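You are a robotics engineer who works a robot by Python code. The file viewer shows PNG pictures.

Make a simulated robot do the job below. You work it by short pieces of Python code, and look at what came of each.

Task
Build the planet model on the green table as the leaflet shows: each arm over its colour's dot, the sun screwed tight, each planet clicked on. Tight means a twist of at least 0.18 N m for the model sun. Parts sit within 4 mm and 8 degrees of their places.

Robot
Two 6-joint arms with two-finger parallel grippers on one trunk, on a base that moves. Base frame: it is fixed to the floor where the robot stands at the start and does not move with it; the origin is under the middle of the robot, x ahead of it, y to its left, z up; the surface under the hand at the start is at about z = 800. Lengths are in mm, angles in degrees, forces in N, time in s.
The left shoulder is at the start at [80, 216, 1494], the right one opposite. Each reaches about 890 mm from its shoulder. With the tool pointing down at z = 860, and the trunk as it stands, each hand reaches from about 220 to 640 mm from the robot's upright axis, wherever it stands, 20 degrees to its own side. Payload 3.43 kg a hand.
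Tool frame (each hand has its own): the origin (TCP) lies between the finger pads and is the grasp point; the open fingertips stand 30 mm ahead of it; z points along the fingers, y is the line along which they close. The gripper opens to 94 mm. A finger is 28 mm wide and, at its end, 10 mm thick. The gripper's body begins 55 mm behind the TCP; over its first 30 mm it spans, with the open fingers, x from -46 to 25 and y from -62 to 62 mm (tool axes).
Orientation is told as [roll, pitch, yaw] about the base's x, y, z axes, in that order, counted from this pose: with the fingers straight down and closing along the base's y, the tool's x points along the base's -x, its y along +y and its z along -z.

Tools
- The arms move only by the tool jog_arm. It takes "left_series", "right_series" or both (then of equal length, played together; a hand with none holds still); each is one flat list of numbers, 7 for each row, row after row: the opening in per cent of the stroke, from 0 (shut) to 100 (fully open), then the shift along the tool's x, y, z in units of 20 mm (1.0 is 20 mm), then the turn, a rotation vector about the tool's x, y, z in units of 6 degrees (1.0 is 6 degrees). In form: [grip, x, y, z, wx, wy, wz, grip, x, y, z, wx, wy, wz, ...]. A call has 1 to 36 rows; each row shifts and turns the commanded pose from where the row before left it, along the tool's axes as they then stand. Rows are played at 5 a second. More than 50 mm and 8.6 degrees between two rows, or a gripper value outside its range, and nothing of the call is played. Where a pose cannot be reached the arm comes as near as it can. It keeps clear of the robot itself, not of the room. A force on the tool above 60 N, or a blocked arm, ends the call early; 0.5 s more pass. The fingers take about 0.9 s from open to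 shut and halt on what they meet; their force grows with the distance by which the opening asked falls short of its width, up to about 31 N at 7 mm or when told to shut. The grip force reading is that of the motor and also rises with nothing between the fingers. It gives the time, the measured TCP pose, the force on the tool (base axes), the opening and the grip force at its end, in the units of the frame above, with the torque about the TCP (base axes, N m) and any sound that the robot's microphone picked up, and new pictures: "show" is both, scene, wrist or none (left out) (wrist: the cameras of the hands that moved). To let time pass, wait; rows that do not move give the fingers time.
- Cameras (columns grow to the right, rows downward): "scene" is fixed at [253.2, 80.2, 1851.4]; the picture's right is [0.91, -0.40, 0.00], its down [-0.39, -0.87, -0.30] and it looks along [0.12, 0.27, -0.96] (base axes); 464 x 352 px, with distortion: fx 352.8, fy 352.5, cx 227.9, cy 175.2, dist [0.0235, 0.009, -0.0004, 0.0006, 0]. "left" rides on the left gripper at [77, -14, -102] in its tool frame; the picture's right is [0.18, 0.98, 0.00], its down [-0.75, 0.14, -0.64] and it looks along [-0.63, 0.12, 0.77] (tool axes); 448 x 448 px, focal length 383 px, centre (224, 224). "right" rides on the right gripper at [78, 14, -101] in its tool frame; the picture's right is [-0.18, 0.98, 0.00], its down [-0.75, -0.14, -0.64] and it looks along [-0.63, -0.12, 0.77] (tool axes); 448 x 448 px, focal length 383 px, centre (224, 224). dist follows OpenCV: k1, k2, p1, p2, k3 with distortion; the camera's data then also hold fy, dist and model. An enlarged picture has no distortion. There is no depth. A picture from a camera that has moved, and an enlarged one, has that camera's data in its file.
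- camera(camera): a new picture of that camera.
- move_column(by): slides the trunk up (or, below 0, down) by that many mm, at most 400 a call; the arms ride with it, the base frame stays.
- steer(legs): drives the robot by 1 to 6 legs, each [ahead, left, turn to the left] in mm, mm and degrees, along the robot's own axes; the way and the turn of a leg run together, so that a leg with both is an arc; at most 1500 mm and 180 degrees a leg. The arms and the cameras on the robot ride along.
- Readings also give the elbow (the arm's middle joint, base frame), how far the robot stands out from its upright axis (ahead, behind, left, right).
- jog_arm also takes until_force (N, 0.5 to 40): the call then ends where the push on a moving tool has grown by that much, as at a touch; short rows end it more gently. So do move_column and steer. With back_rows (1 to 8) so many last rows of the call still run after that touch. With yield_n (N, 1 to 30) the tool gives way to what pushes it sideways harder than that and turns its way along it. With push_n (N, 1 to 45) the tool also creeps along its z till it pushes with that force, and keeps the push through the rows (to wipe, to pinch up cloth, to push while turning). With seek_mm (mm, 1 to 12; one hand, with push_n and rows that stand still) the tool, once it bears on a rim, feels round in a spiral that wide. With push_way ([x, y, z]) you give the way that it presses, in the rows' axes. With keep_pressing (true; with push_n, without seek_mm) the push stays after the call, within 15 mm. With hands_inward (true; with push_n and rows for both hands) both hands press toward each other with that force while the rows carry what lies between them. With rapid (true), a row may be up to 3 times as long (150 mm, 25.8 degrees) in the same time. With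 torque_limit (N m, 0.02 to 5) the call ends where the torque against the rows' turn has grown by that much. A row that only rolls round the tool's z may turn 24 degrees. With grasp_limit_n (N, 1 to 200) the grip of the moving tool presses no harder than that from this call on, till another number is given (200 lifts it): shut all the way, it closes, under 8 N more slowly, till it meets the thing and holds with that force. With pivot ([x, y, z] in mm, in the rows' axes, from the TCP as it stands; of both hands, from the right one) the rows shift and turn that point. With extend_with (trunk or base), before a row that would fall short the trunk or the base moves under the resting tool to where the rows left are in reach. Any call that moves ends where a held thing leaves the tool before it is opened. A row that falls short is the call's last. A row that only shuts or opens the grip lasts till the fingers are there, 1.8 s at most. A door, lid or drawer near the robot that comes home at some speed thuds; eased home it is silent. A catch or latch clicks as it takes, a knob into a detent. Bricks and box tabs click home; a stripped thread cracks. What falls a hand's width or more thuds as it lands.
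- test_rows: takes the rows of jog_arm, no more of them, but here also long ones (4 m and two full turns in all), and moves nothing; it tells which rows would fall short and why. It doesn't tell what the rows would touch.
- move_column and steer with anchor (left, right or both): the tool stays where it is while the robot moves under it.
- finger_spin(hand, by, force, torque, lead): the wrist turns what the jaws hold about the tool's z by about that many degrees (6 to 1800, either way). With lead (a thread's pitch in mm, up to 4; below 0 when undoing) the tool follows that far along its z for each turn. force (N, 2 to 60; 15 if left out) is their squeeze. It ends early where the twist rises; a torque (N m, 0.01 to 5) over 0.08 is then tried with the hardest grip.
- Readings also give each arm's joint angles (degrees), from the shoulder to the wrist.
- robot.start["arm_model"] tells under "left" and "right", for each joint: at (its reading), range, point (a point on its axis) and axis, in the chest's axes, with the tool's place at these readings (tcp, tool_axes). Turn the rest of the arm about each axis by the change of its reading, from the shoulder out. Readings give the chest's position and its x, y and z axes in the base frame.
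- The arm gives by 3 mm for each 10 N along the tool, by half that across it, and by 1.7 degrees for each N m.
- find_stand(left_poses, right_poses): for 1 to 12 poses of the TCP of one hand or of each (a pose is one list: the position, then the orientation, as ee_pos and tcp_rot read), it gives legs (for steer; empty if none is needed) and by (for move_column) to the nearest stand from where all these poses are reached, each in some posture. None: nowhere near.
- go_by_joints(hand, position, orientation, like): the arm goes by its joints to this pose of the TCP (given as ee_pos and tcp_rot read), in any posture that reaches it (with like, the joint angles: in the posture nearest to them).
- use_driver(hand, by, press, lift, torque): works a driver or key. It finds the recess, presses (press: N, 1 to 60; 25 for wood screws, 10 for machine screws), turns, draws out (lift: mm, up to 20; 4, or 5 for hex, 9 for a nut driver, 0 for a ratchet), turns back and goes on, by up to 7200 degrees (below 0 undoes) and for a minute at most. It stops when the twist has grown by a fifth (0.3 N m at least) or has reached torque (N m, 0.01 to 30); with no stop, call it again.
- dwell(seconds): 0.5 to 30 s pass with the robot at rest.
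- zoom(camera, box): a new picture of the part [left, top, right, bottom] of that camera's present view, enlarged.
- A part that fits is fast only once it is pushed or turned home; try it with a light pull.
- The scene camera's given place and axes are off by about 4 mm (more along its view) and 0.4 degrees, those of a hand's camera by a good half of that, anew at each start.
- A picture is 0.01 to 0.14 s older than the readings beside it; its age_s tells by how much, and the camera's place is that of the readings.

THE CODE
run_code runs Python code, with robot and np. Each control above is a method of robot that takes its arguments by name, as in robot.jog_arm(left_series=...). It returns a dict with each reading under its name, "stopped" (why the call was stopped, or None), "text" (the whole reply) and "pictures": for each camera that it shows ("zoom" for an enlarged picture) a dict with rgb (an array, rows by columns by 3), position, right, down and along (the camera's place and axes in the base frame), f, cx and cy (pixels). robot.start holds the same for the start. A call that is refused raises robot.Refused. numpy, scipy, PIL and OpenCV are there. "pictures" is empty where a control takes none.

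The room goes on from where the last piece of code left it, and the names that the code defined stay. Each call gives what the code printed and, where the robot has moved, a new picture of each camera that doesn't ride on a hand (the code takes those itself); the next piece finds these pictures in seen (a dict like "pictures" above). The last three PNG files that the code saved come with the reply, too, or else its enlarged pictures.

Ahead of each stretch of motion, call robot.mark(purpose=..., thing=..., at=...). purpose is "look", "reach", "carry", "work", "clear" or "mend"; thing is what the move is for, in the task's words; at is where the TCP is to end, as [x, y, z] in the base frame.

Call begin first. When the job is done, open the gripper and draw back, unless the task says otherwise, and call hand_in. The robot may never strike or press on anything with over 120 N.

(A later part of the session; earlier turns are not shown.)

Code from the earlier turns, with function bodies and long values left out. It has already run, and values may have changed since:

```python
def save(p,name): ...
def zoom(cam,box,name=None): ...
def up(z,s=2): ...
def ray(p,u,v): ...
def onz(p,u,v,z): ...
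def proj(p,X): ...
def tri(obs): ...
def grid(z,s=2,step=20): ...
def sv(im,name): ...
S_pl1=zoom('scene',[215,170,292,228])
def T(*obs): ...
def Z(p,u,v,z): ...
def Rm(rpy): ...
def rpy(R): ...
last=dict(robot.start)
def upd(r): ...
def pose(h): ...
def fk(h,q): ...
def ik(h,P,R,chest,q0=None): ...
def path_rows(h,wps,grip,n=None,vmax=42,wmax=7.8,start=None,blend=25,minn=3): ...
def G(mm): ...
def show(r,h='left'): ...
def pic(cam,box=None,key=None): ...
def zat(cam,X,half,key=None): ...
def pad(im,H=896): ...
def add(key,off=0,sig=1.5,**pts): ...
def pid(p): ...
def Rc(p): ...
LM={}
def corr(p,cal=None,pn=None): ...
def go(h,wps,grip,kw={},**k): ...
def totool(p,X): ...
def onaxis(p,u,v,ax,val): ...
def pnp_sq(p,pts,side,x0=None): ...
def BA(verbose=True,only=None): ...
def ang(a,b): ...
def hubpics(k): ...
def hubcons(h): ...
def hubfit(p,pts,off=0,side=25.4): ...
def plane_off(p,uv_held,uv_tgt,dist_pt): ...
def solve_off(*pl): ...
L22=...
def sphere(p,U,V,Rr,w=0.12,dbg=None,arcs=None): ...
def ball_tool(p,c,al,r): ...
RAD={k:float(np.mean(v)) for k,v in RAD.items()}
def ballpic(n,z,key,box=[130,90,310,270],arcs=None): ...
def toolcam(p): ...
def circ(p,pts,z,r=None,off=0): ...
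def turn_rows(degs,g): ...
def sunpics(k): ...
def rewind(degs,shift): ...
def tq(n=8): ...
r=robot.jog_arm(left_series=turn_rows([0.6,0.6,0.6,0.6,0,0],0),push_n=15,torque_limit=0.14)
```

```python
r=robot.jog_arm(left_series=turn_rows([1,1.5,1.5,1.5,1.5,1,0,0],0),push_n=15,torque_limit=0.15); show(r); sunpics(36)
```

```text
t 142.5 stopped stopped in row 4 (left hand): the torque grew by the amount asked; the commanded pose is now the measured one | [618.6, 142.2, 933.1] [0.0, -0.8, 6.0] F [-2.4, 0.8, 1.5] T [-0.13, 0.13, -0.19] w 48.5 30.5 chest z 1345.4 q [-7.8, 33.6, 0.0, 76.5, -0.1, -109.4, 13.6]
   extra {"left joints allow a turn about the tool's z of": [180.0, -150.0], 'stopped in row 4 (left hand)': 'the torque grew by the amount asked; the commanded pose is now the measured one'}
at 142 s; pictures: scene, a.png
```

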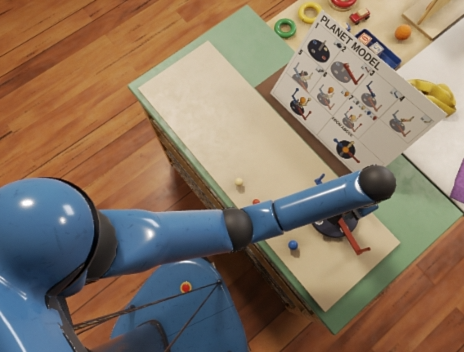

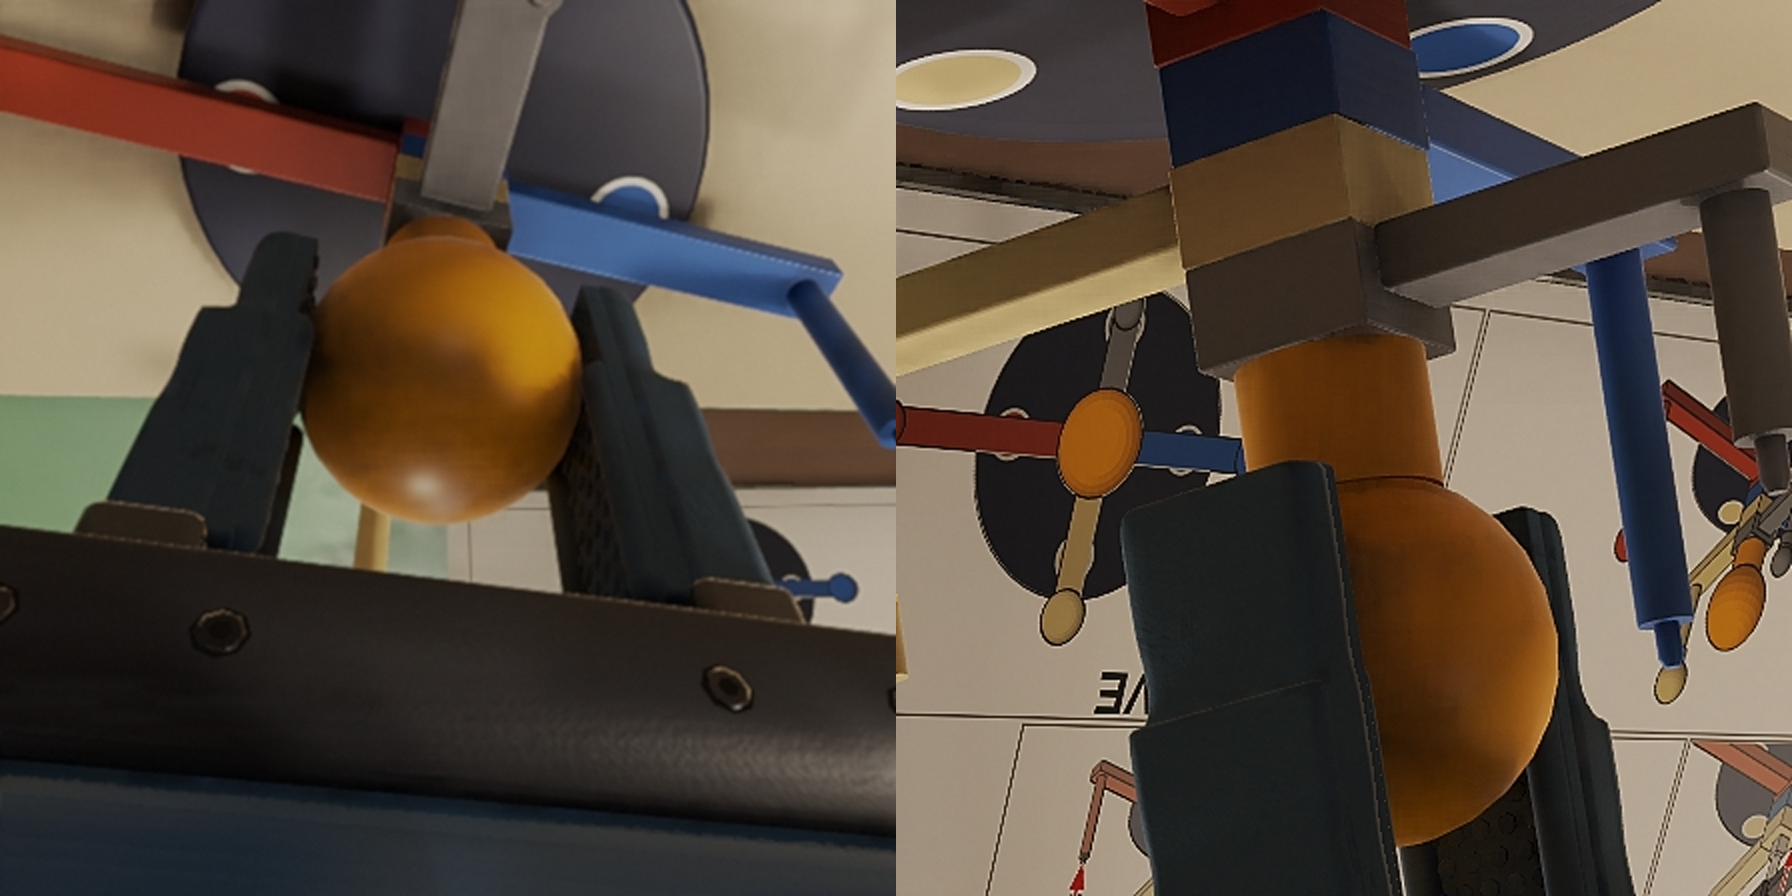

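```python
r=robot.jog_arm(left_series=turn_rows([0.3,0.3,0.5,0.5,0.5,0.5,0,0],0),push_n=15); show(r); print([k for k in r if 'sound' in k or 'hear' in k])
```

```text
t 144.2 stopped None | [618.6, 142.2, 933.1] [0.0, -1.1, 4.3] F [-4.0, 0.0, 15.6] T [0.08, 0.16, 0.36] w 48.5 31.4 chest z 1344.1 q [-7.7, 33.6, 0.0, 76.2, -0.1, -108.9, 12.0]
   extra {'left_mean force': [-5.02, 0.68, 14.59], 'right_mean force': [-0.02, -0.15, 0.32], "left joints allow a turn about the tool's z of": [180.0, -160.0]}
[]
at 144 s; pictures: scene
```

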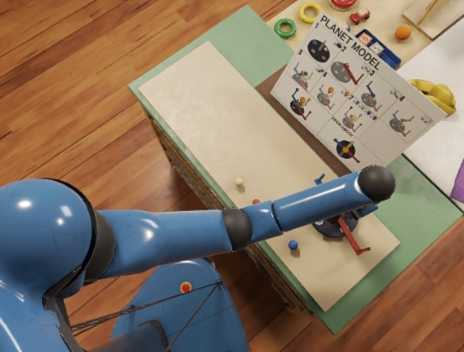

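```python
robot.mark(purpose='clear',thing='sun',at=[618,142,992])
r=robot.jog_arm(left_series=[G(60),0,0,-4/20,0,0,0, G(60),0,0,-3/20,0,0,0, G(60),0,0,0,0,0,0]); show(r)
r=robot.move_column(by=56); show(r); show(r,'right')
R37=zat('right',[616,130,880],105,'R37'); R37p=pic('right',[328,0,448,120],'R37p'); S37=pic('scene',[215,170,292,228],'S37')
sv(np.hstack([up(R37),up(R37p)]),'a.png'); sv(np.hstack([up(S_pl1),up(S37)]),'b.png')
print({k:LM[k] for k in('pG','pC','pB','pR')}); print(2*proj(corr(R37p),[LM[k] for k in('pB','pG','pR','pC')]))
```

```text
t 145.3 stopped None | [620.4, 142.4, 932.5] [0.0, -0.9, 3.8] F [0.0, -0.3, 0.7] T [0.01, 0.03, 0.05] w 60.2 0.2 chest z 1344.7 q [-7.8, 33.7, 0.0, 76.2, -0.1, -109.2, 11.5]
   extra {"left joints allow a turn about the tool's z of": [180.0, -160.0]}
t 146.5 stopped None | [620.7, 141.7, 987.7] [0.0, -0.7, 3.7] F [0.3, 0.6, 0.7] T [-0.03, -0.01, -0.01] w 60.2 0.1 chest z 1401.0 q [-7.8, 33.6, 0.0, 76.2, -0.1, -109.1, 11.5]
t 146.5 stopped None | [470.0, -209.7, 1055.4] [0.1, -47.6, 66.9] F [0.0, -0.4, 1.7] T [-0.02, -0.03, 0.02] w 94.2 0.1 chest z 1401.0 q [22.1, 6.0, 0.0, 118.7, 52.9, -112.0, -62.3]
{'pG': array([443.03, 182.77, 825.88]), 'pC': array([400.88, 337.36, 829.79]), 'pB': array([463.94, 105.16, 831.09]), 'pR': array([422.02, 260.21, 827.73])}
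[[129.29 -21.99]
 [359.74 121.01]
 [546.58 269.6 ]
 [697.86 389.47]]
at 147 s; pictures: scene, a.png, b.png
```

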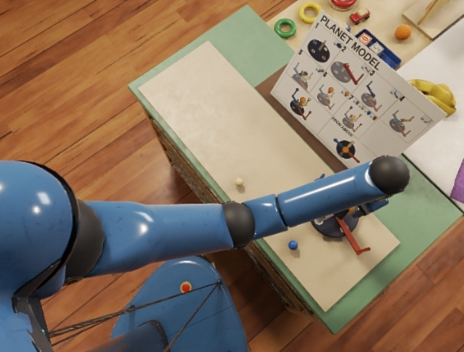

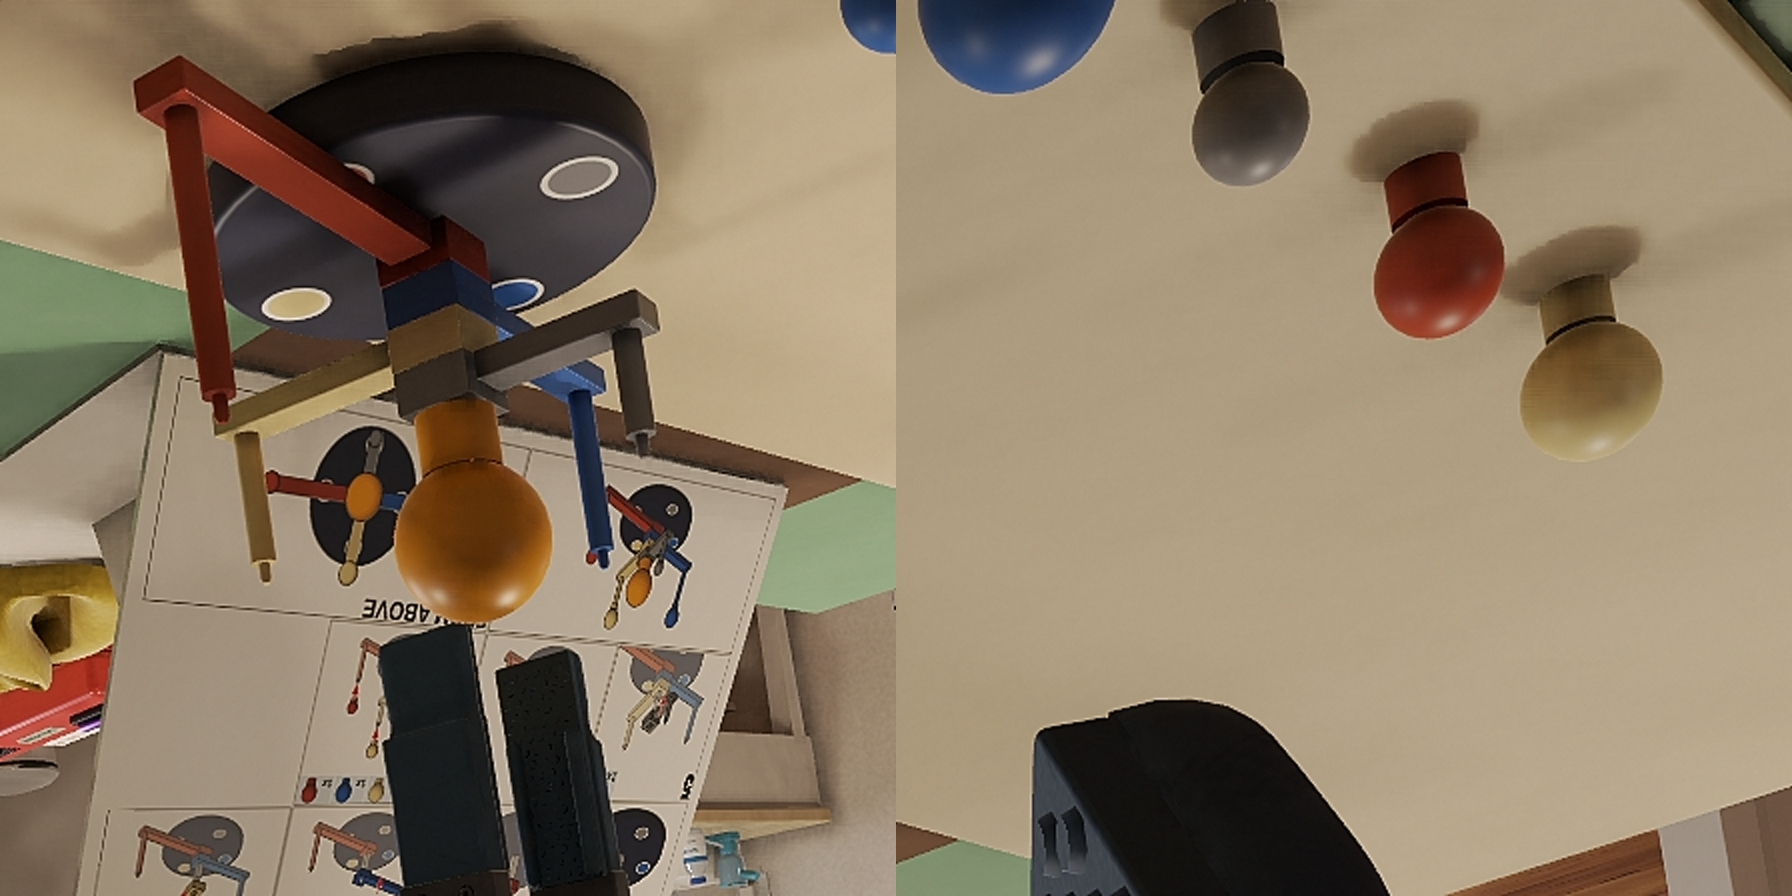

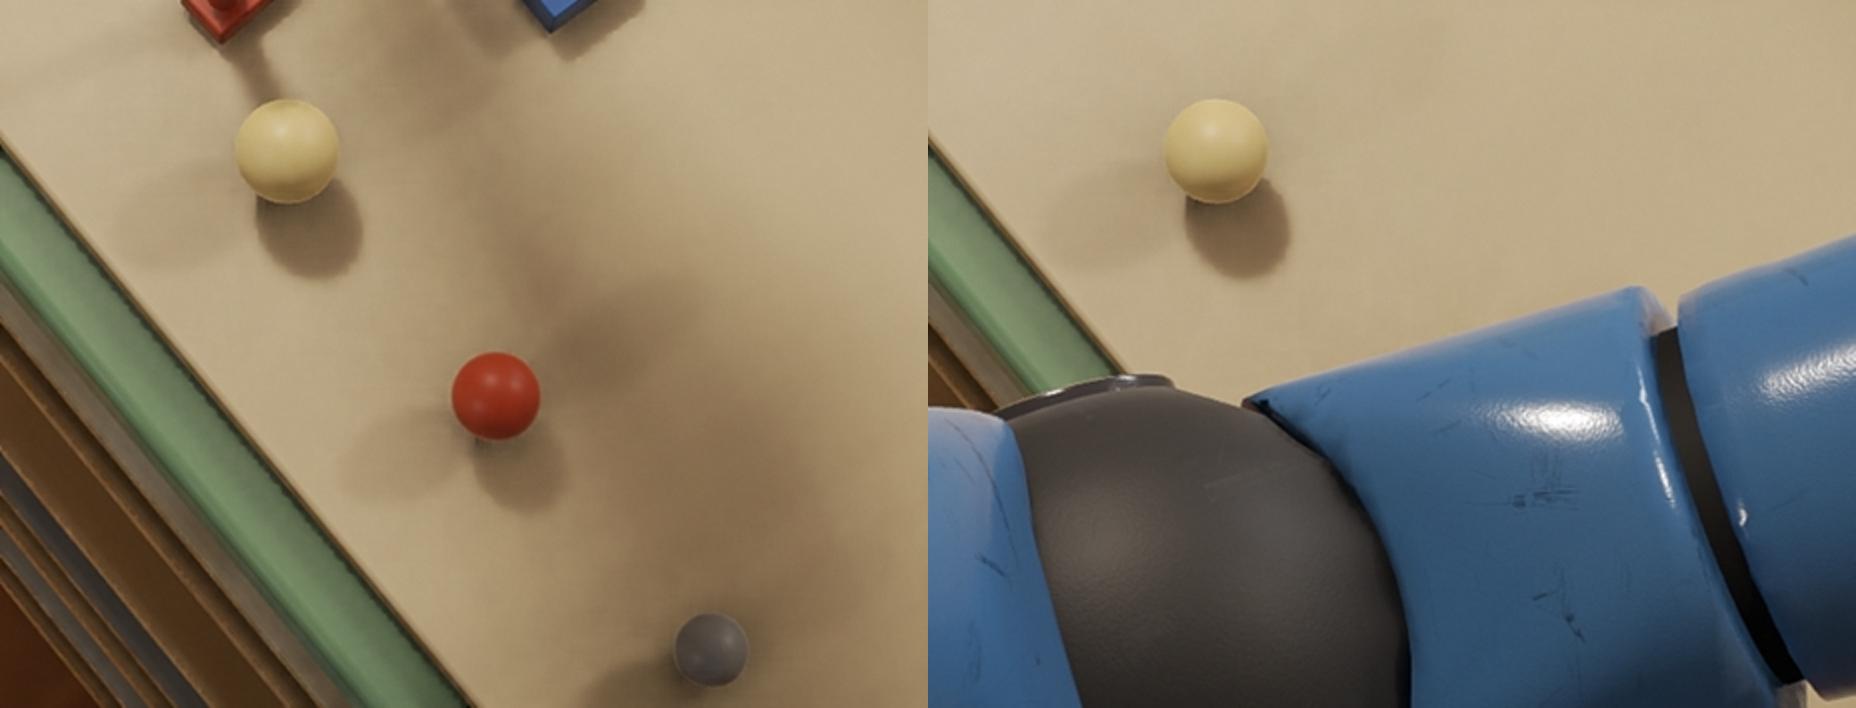

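```python
g=LM['pG']
wps=[([560,162,975],[0,0,0]),([g[0]+1,g[1],905],[0,0,-10]),([g[0]+1,g[1],872],[0,0,-10])]
gf=lambda s: G(60) if s<0.35 else G(34)
ls=path_rows('left',wps,gf,blend=22); t=robot.test_rows(left_series=ls)['text']; print(len(ls)//7,t)
def ballpic(n,z,key,arcs=None,w=0.35):
    X=np.array([0.3,0.1,z]); full=toolcam(L22); u,v=proj(full,X); h=45 if n!='pB' else 55
    P=pic('left',[u-h-10,v-h-10,u+h+10,v+h+10],key); dbg=up(P).copy(); tc=toolcam(P)
    c,al,ni=sphere(P,*(2*proj(tc,X)),2*P['f']*RAD[n]/np.linalg.norm(X-tc['position']),w=w,arcs=arcs)
    L=np.linalg.norm([c[0]/2-P['cx'],c[1]/2-P['cy'],P['f']])
    c,al,ni=sphere(P,*c,2*al*L,dbg=dbg,w=0.1,arcs=arcs)
    x=ball_tool(P,c,al,RAD[n]); print('ball px',c,ni,'tool by size',x,'by height',onaxis(tc,c[0]/2,c[1]/2,2,z))
    return x,c,dbg
RAD.update(pG=8.92,pR=10.9,pC=12.9,pB=13.9)
if t.startswith('every'):
    robot.mark(purpose='reach',thing='grey planet',at=[g[0],g[1],848])
    go('left',wps,gf,blend=22,vmax=36)
    x,c,dbg=ballpic('pG',last['left_ee_pos'][2]-826,'L38z'); sv(np.hstack([up(pic('left')),dbg]),'a.png')
```

```text
9 every row is in reach
t 149.0 stopped None | [445.9, 183.8, 872.1] [0.0, 0.0, -9.8] F [0.0, 0.1, -0.5] T [-0.01, 0.04, -0.03] w 34.1 0.1 chest z 1401.0 q [-4.9, 1.9, 0.0, 101.3, 0.0, -103.1, -4.9]
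   extra {"left joints allow a turn about the tool's z of": [160.0, -170.0]}
ball px [439.44 409.11] 107 tool by size [ 2.2  -0.75 46.24] by height [ 2.28 -0.76 46.1 ]
at 149 s; pictures: scene, a.png
```

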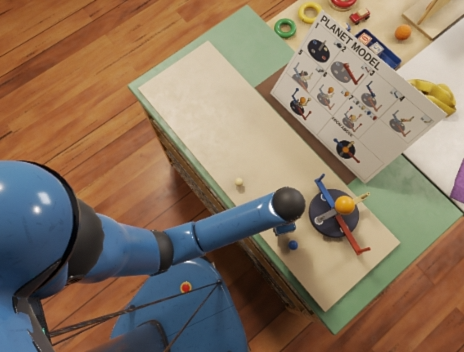

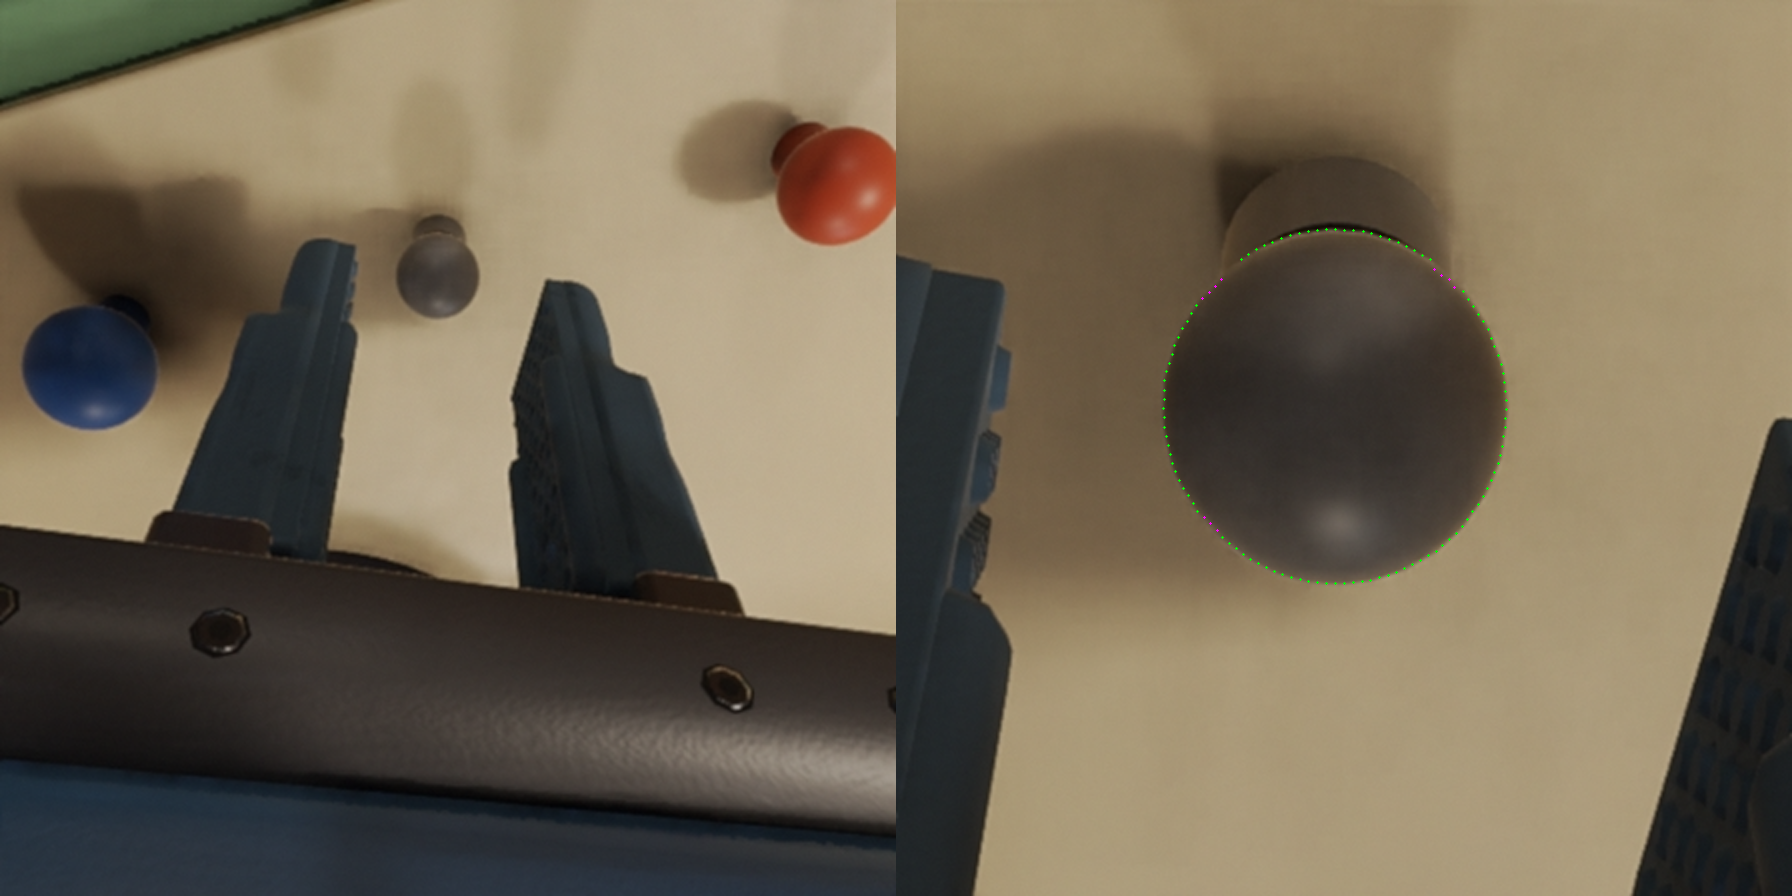

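```python
ZB=21
def descend(x,n,key):
    p,R=pose('left'); d=R@(x-[0.2,0.1,ZB])
    go('left',[(p+[d[0],d[1],d[2]*0.4],None),(p+d,None)],G(2*RAD[n]+9),vmax=12,blend=4)
    x,c,dbg=ballpic(n,ZB,key,w=0.2); return x,c,dbg
x,c,dbg=descend(x,'pG','L39z'); sv(dbg,'a.png')
```

```text
t 150.4 stopped None | [441.9, 183.4, 845.7] [0.0, 0.0, -9.8] F [0.2, 0.9, -0.5] T [0.03, 0.01, -0.01] w 27.3 0.1 chest z 1401.0 q [-5.0, 1.0, 0.0, 97.8, 0.0, -98.8, -4.8]
   extra {"left joints allow a turn about the tool's z of": [160.0, -170.0]}
ball px [438.68 490.65] 116 tool by size [-1.95  0.22 20.57] by height [-2.23  0.26 21.  ]
at 150 s; pictures: scene, a.png
```

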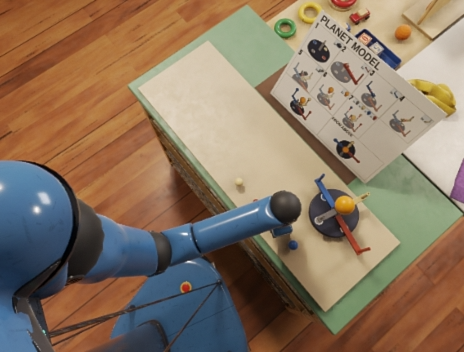

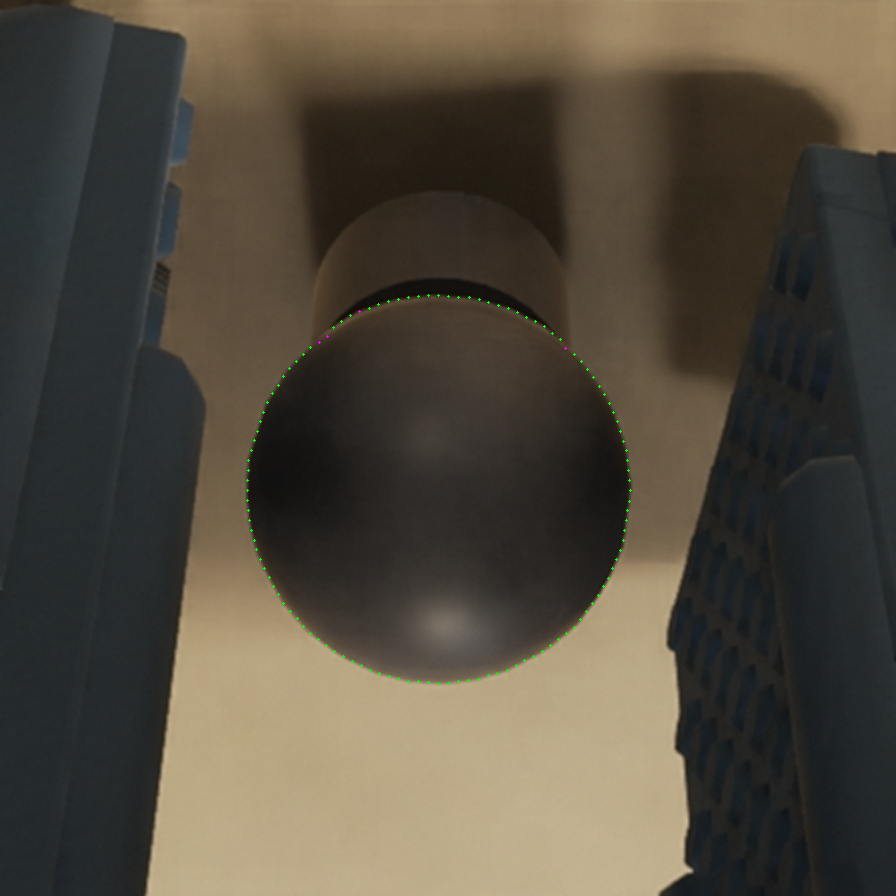

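```python
q=corr(R37); print('check',Z(q,580,178,827.6),LM['dG'],Z(q,296,304,827.6),LM['dC'])
for n,(u,v) in dict(pG=(644,453),pC=(267,579),pB=(604,565),pR=(222,417)).items(): print(n,Z(q,u,v,915.5))
C0=np.array([618.3,142.0]); PIN={n:np.r_[C0+L*np.array([np.cos(np.radians(a)),np.sin(np.radians(a))]),915.8] for n,L,a in [('pG',60,182.5),('pC',80,3),('pB',100,93),('pR',124,273)]}; print(PIN)
def grip_ball(n,key):
    D=2*RAD[n]
    r=robot.jog_arm(left_series=[G(D+3),0,0,0,0,0,0, G(D-3),0,0,0,0,0,0, 0,0,0,0,0,0,0]); show(r)
    assert D-4<r['left_gripper_width']<D+1
    return ballpic(n,ZB,key,w=0.25,arcs=[(40,150),(215,330)])
x,c,dbg=grip_ball('pG','L40z')
def pinpics(n,k):
    a=pic('left',[170,85,280,195],'L%sp'%k); b=zat('right',PIN[n]+[0,0,8],38,'R%sp'%k); sv(np.hstack([up(a),up(b)]),'a.png'); return a,b
def hover(n,x,yaw,gap=5):
    R=Rm([0,0,yaw]); return PIN[n]+[0,0,gap+RAD[n]+8]-R@x
p,R=pose('left'); H=hover('pG',x,-10); print(H)
wps=[([p[0],p[1],905],None),([H[0]-22,H[1]+8,H[2]+6],[0,0,-10]),(H,[0,0,-10])]
ls=path_rows('left',wps,0,blend=20,vmax=32); t=robot.test_rows(left_series=ls)['text']; print(len(ls)//7,t)
sv(dbg,'b.png')
if t.startswith('every'):
    robot.mark(purpose='carry',thing='grey planet',at=list(map(float,H-[0,0,12])))
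    go('left',wps,0,blend=20,vmax=32)
```

```text
check [566.03 138.69 827.6 ] [564.66 138.16 827.52] [672.44 144.38 827.6 ] [670.47 143.79 827.6 ]
pG [557.71 135.26 915.5 ]
pC [697.59 142.86 915.5 ]
pB [613.34 239.42 915.5 ]
pR [624.11  14.84 915.5 ]
{'pG': array([558.36, 139.38, 915.8 ]), 'pC': array([698.19, 146.19, 915.8 ]), 'pB': array([613.07, 241.86, 915.8 ]), 'pR': array([624.79,  18.17, 915.8 ])}
t 151.4 stopped None | [442.3, 183.3, 845.8] [0.0, 0.1, -9.8] F [0.0, 0.3, 1.0] T [-0.03, 0.02, -0.02] w 16.2 29.5 chest z 1401.0 q [-5.0, 1.1, 0.0, 97.8, 0.0, -98.8, -4.8]
   extra {'left_mean force': [0.19, 0.2, 0.23], 'right_mean force': [-0.13, -0.04, 0.12], "left joints allow a turn about the tool's z of": [160.0, -170.0]}
ball px [435.59 485.49] 60 tool by size [-1.43 -0.02 20.16] by height [-1.98  0.07 21.  ]
[556.95 139.65 957.88]
9 every row is in reach
t 153.6 stopped None | [556.3, 138.4, 958.0] [0.0, 0.2, -10.3] F [-0.2, -0.2, 0.2] T [0.02, -0.03, -0.04] w 16.2 29.8 chest z 1401.0 q [-9.1, 22.8, 0.0, 88.7, 0.0, -111.6, -1.2]
   extra {"left joints allow a turn about the tool's z of": [170.0, -170.0]}
at 154 s; pictures: scene, b.png
```

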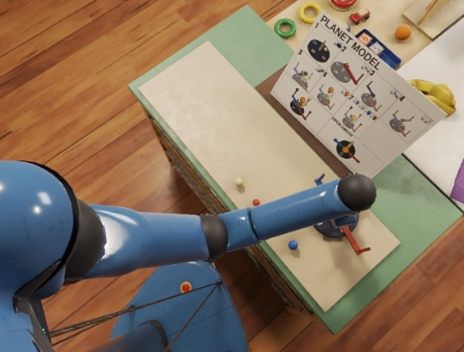

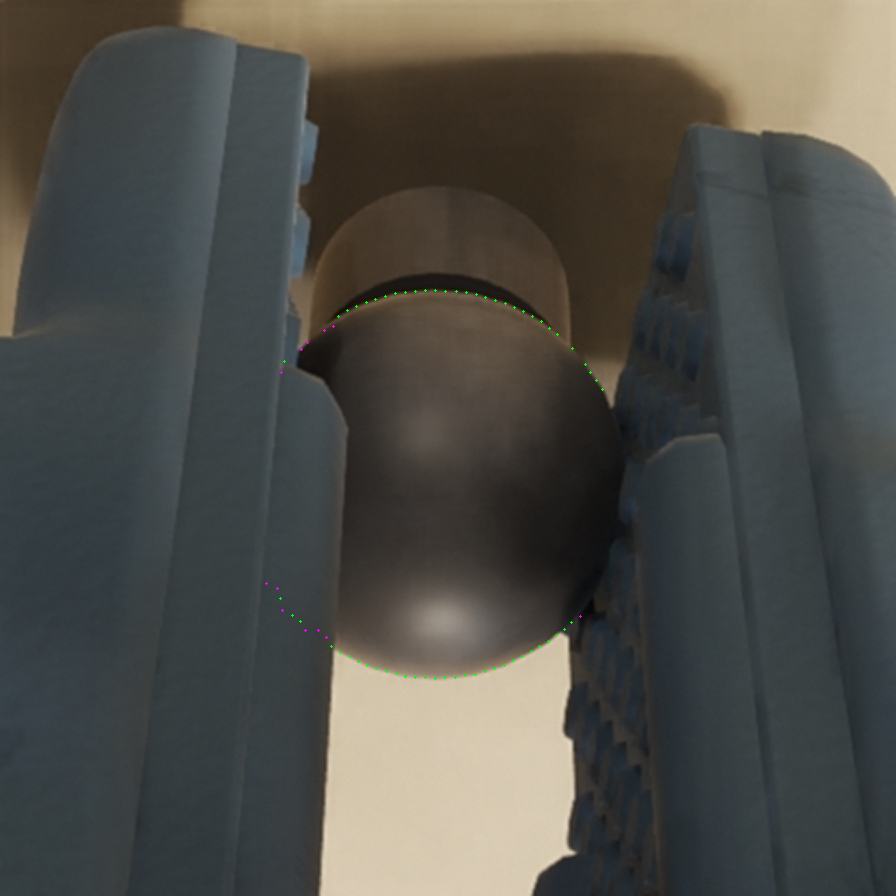

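```python
La,Ra=pinpics('pG',41)
```

```text
at 154 s; pictures: a.png
```

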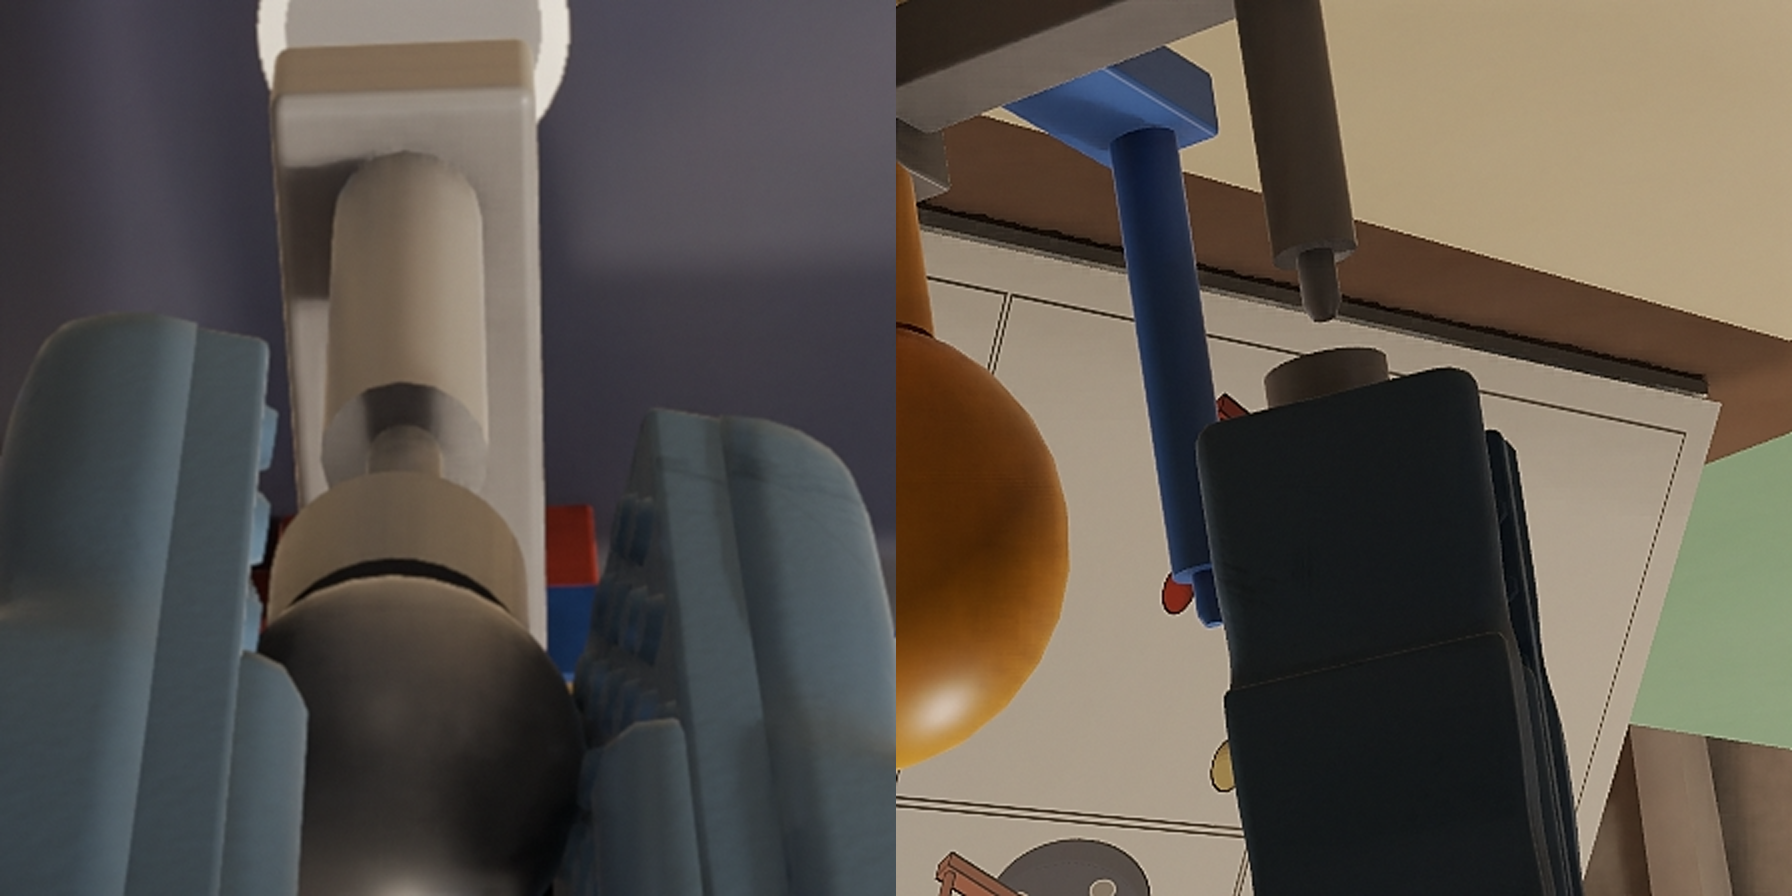

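```python
def pin_offset(n,La,Ra,arc,post,neckR,pinR):
    nk=circ(La,arc,ZB+RAD[n]+8); print(nk); hc=2*proj(toolcam(La),nk[0])
    d=solve_off(plane_off(La,hc,post,PIN[n]),plane_off(Ra,(neckR[0]-896,neckR[1]),(pinR[0]-896,pinR[1]),PIN[n])); print('offset',d); return d
d=pin_offset('pG',La,Ra,[(272,575),(290,528),(340,485),(399,471),(460,487),(505,527),(526,580)],(405,457),(1325.5,370.5),(1316,253))
assert np.abs(d).max()<1.5
robot.mark(purpose='work',thing='grey planet',at=list(map(float,H-[0,0,13])))
p,R=pose('left')
r=go('left',[(p+[d[0],d[1],-2],None),(p+[d[0],d[1],-18],None)],0,vmax=2,blend=1,kw=dict(until_force=8))
La,Ra=pinpics('pG',42)
```

```text
(array([-1.97,  0.09, 37.92]), np.float64(6.434717193355273), np.float64(0.08359582702513446))
  plane [0.02 1.  ] 0.22 z held,target [922.4 908.7]
  plane [-0.95  0.31] 0.81 z held,target [921.4 908.7]
offset [-0.78  0.23]
t 156.4 stopped stopped in row 12 (left hand): the force on the tool changed by as much as was asked; the commanded pose now lies on the row's line, as far along as the tool got | [557.3, 140.0, 945.8] [0.0, -0.1, -10.3] F [0.4, 1.5, 1.4] T [-0.03, -0.02, -0.02] w 16.2 29.5 chest z 1400.9 q [-9.1, 22.2, 0.0, 87.5, 0.0, -109.6, -1.2]
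   extra {"left joints allow a turn about the tool's z of": [170.0, -170.0], 'heard': 'snap', 'stopped in row 12 (left hand)': "the force on the tool changed by as much as was asked; the commanded pose now lies on the row's line, as far along as the tool got"}
at 156 s; pictures: scene, a.png
```

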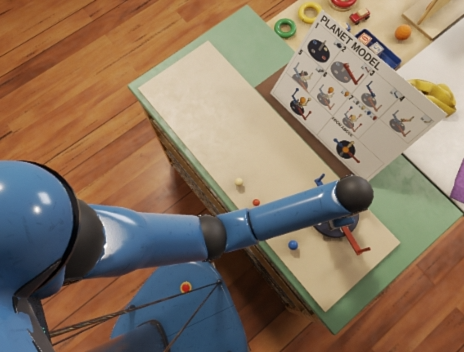

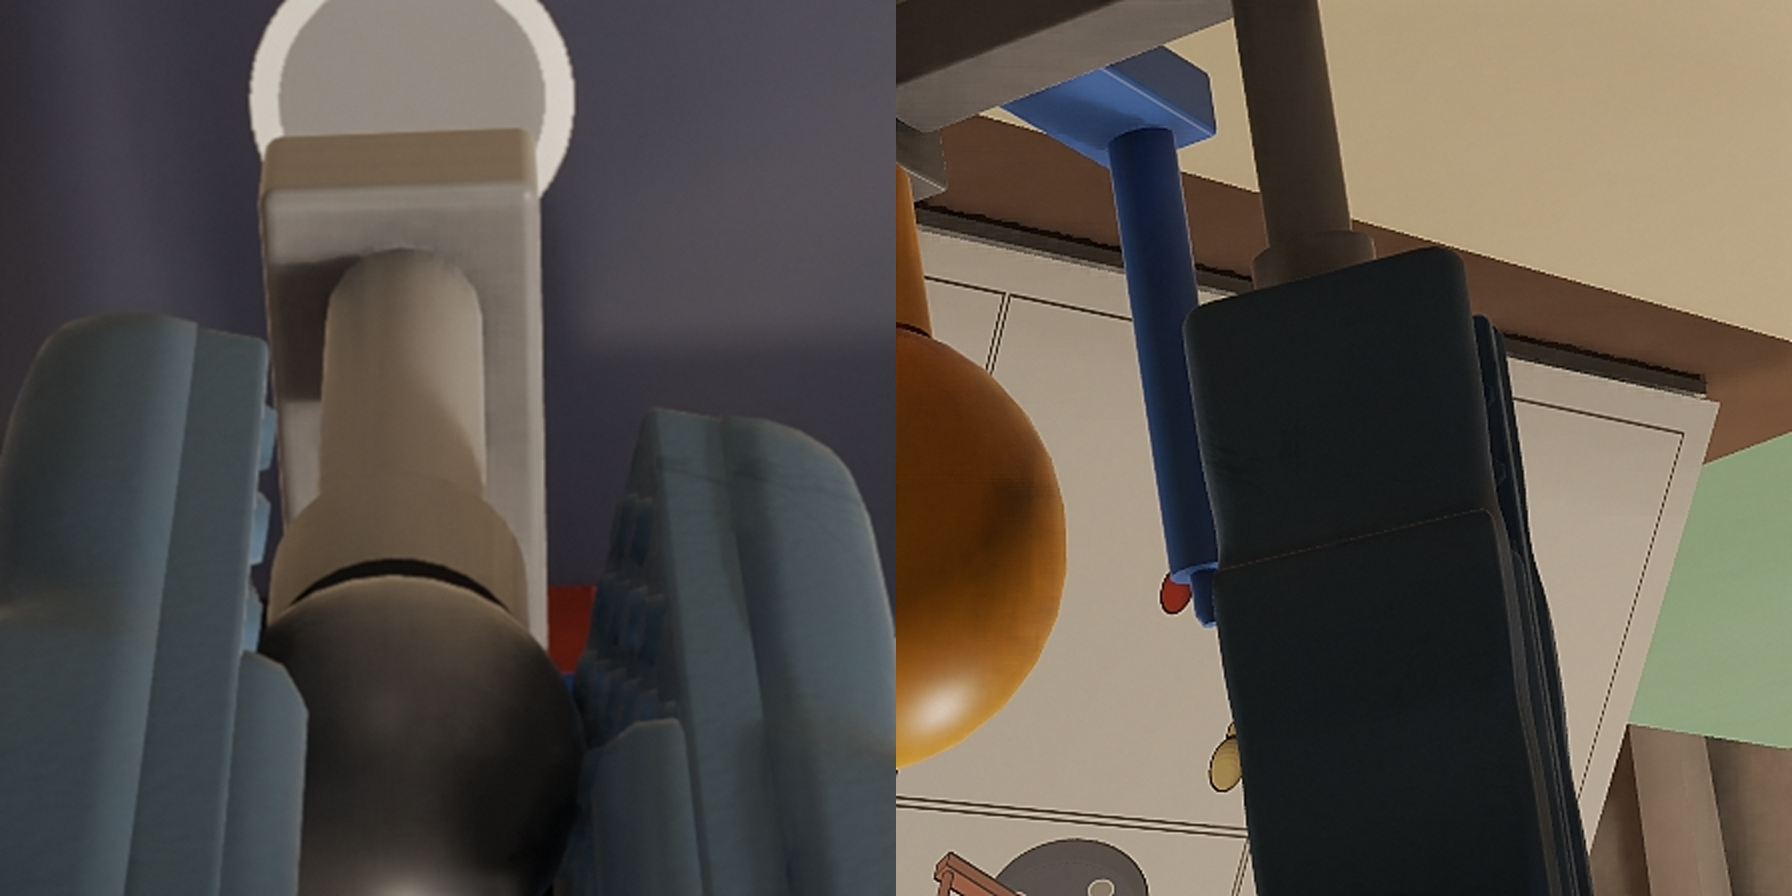

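```python
def pull(mm=1.5):
    r=robot.jog_arm(left_series=[0,0,0,-mm/40,0,0,0]*2+[0,0,0,0,0,0,0]*2); show(r); return r
r=pull(); La,Ra=pinpics('pG',43)
```

```text
t 157.3 stopped None | [557.3, 139.9, 945.8] [0.0, 0.0, -10.3] F [1.3, 2.6, -1.9] T [0.03, -0.03, 0.02] w 16.2 29.5 chest z 1401.0 q [-9.2, 22.1, 0.0, 87.5, -0.1, -109.7, -1.1]
   extra {'left_mean force': [0.79, 2.26, -1.78], 'right_mean force': [-0.33, -0.12, -0.22], "left joints allow a turn about the tool's z of": [170.0, -170.0]}
at 157 s; pictures: scene, a.png
```

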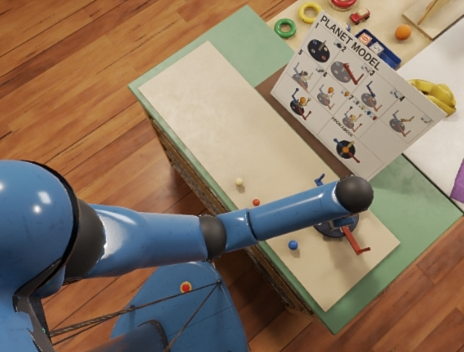

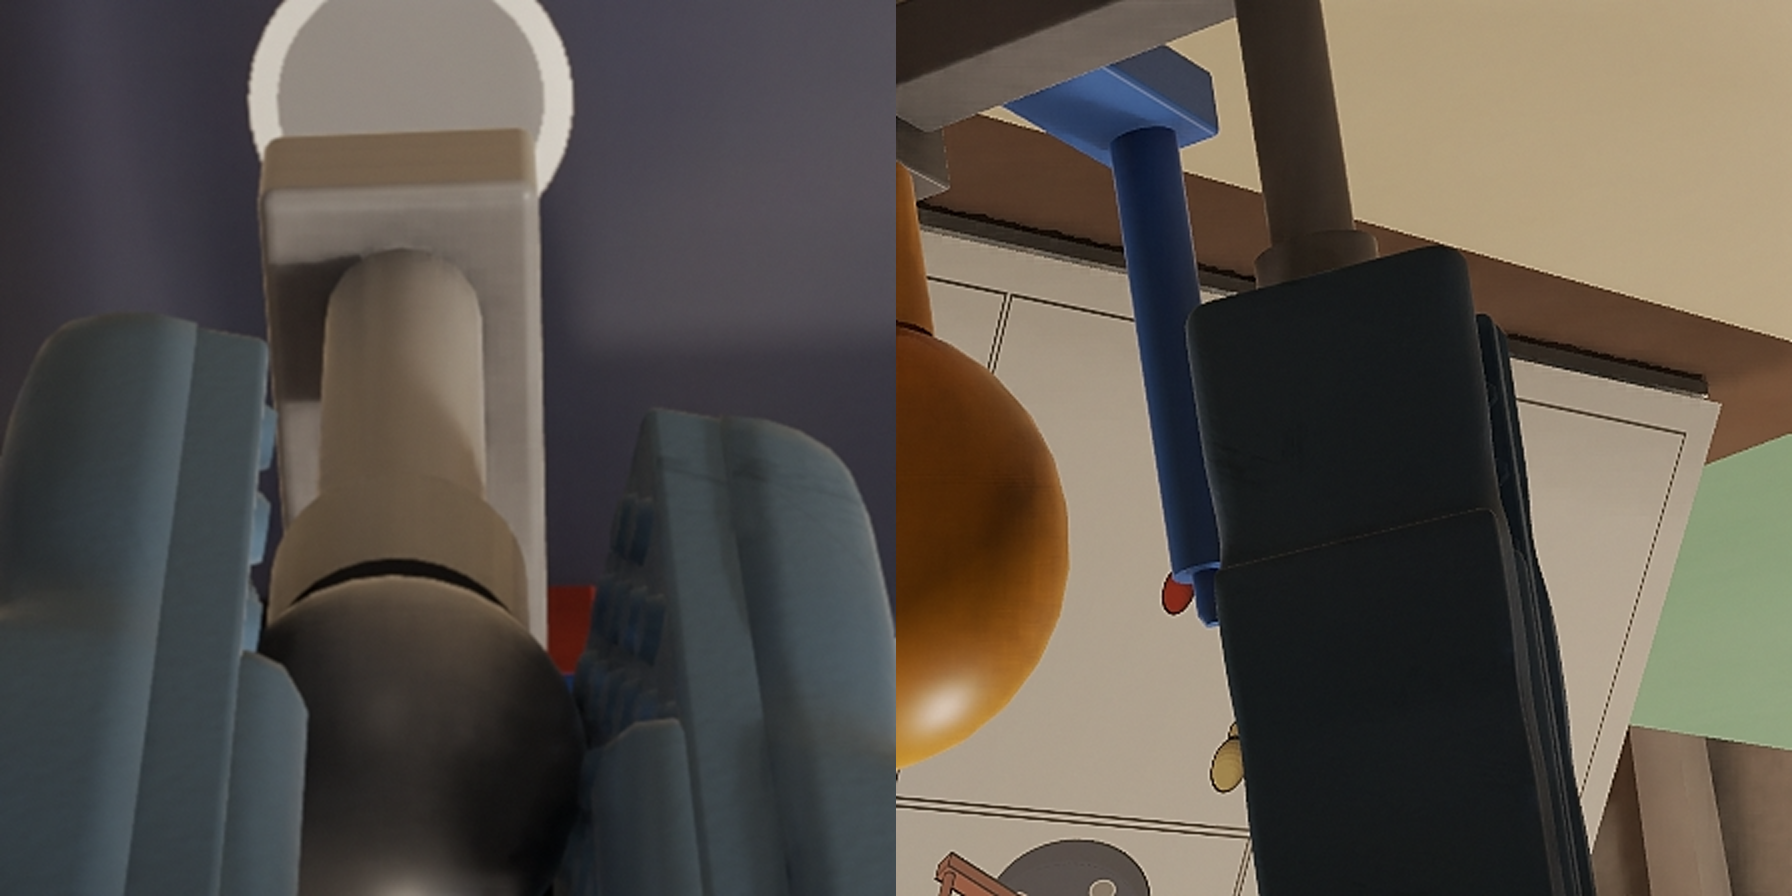

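```python
robot.mark(purpose='clear',thing='grey planet',at=[557,140,975])
r=robot.jog_arm(left_series=[G(40),0,0,0,0,0,0]); show(r)
g=LM['pC']; p,R=pose('left')
S=pic('scene',[215,170,292,228]); c,al,ni=sphere(S,288,151,52); print(c,ni)
wps=[([p[0]-2,p[1],976],None),([500,208,948],[0,0,-8]),([g[0]+1,g[1],910],[0,0,0]),([g[0]+1,g[1],880],[0,0,0])]
ls=path_rows('left',wps,G(42),blend=18,vmax=36); t=robot.test_rows(left_series=ls)['text']; print(len(ls)//7,t)
if t.startswith('every') and ni>90 and np.abs(c-[287.5,151.3]).max()<2:
    robot.mark(purpose='reach',thing='cream planet',at=[g[0],g[1],851])
    go('left',wps,G(42),blend=18,vmax=36)
    import time; time.sleep(0.4)
    x,c,dbg=ballpic('pC',last['left_ee_pos'][2]-830,'L44z'); R44=zat('right',[616,130,890],105,'R44'); sv(np.hstack([up(R44),dbg]),'a.png')
```

```text
t 158.3 stopped None | [556.7, 137.6, 947.1] [0.0, 0.0, -10.3] F [0.3, -0.3, 0.1] T [-0.04, 0.04, 0.03] w 39.8 0.0 chest z 1401.0 q [-9.2, 22.2, 0.0, 87.6, 0.0, -109.8, -1.1]
   extra {'left_mean force': [0.28, 0.78, -0.84], 'right_mean force': [0.07, 0.21, 0.12], "left joints allow a turn about the tool's z of": [170.0, -170.0]}
[288.47 151.24] 120
12 every row is in reach
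t 161.0 stopped None | [400.2, 337.1, 879.8] [0.0, -0.2, -0.3] F [0.4, 1.6, 0.4] T [0.02, 0.01, 0.02] w 43.2 0.0 chest z 1401.0 q [20.9, -1.9, 0.0, 106.9, 0.0, -104.7, -21.1]
   extra {"left joints allow a turn about the tool's z of": [150.0, -190.0]}
ball px [439.46 477.63] 102 tool by size [-1.33 -0.15 49.09] by height [-1.7  -0.09 49.8 ]
at 161 s; pictures: scene, a.png
```

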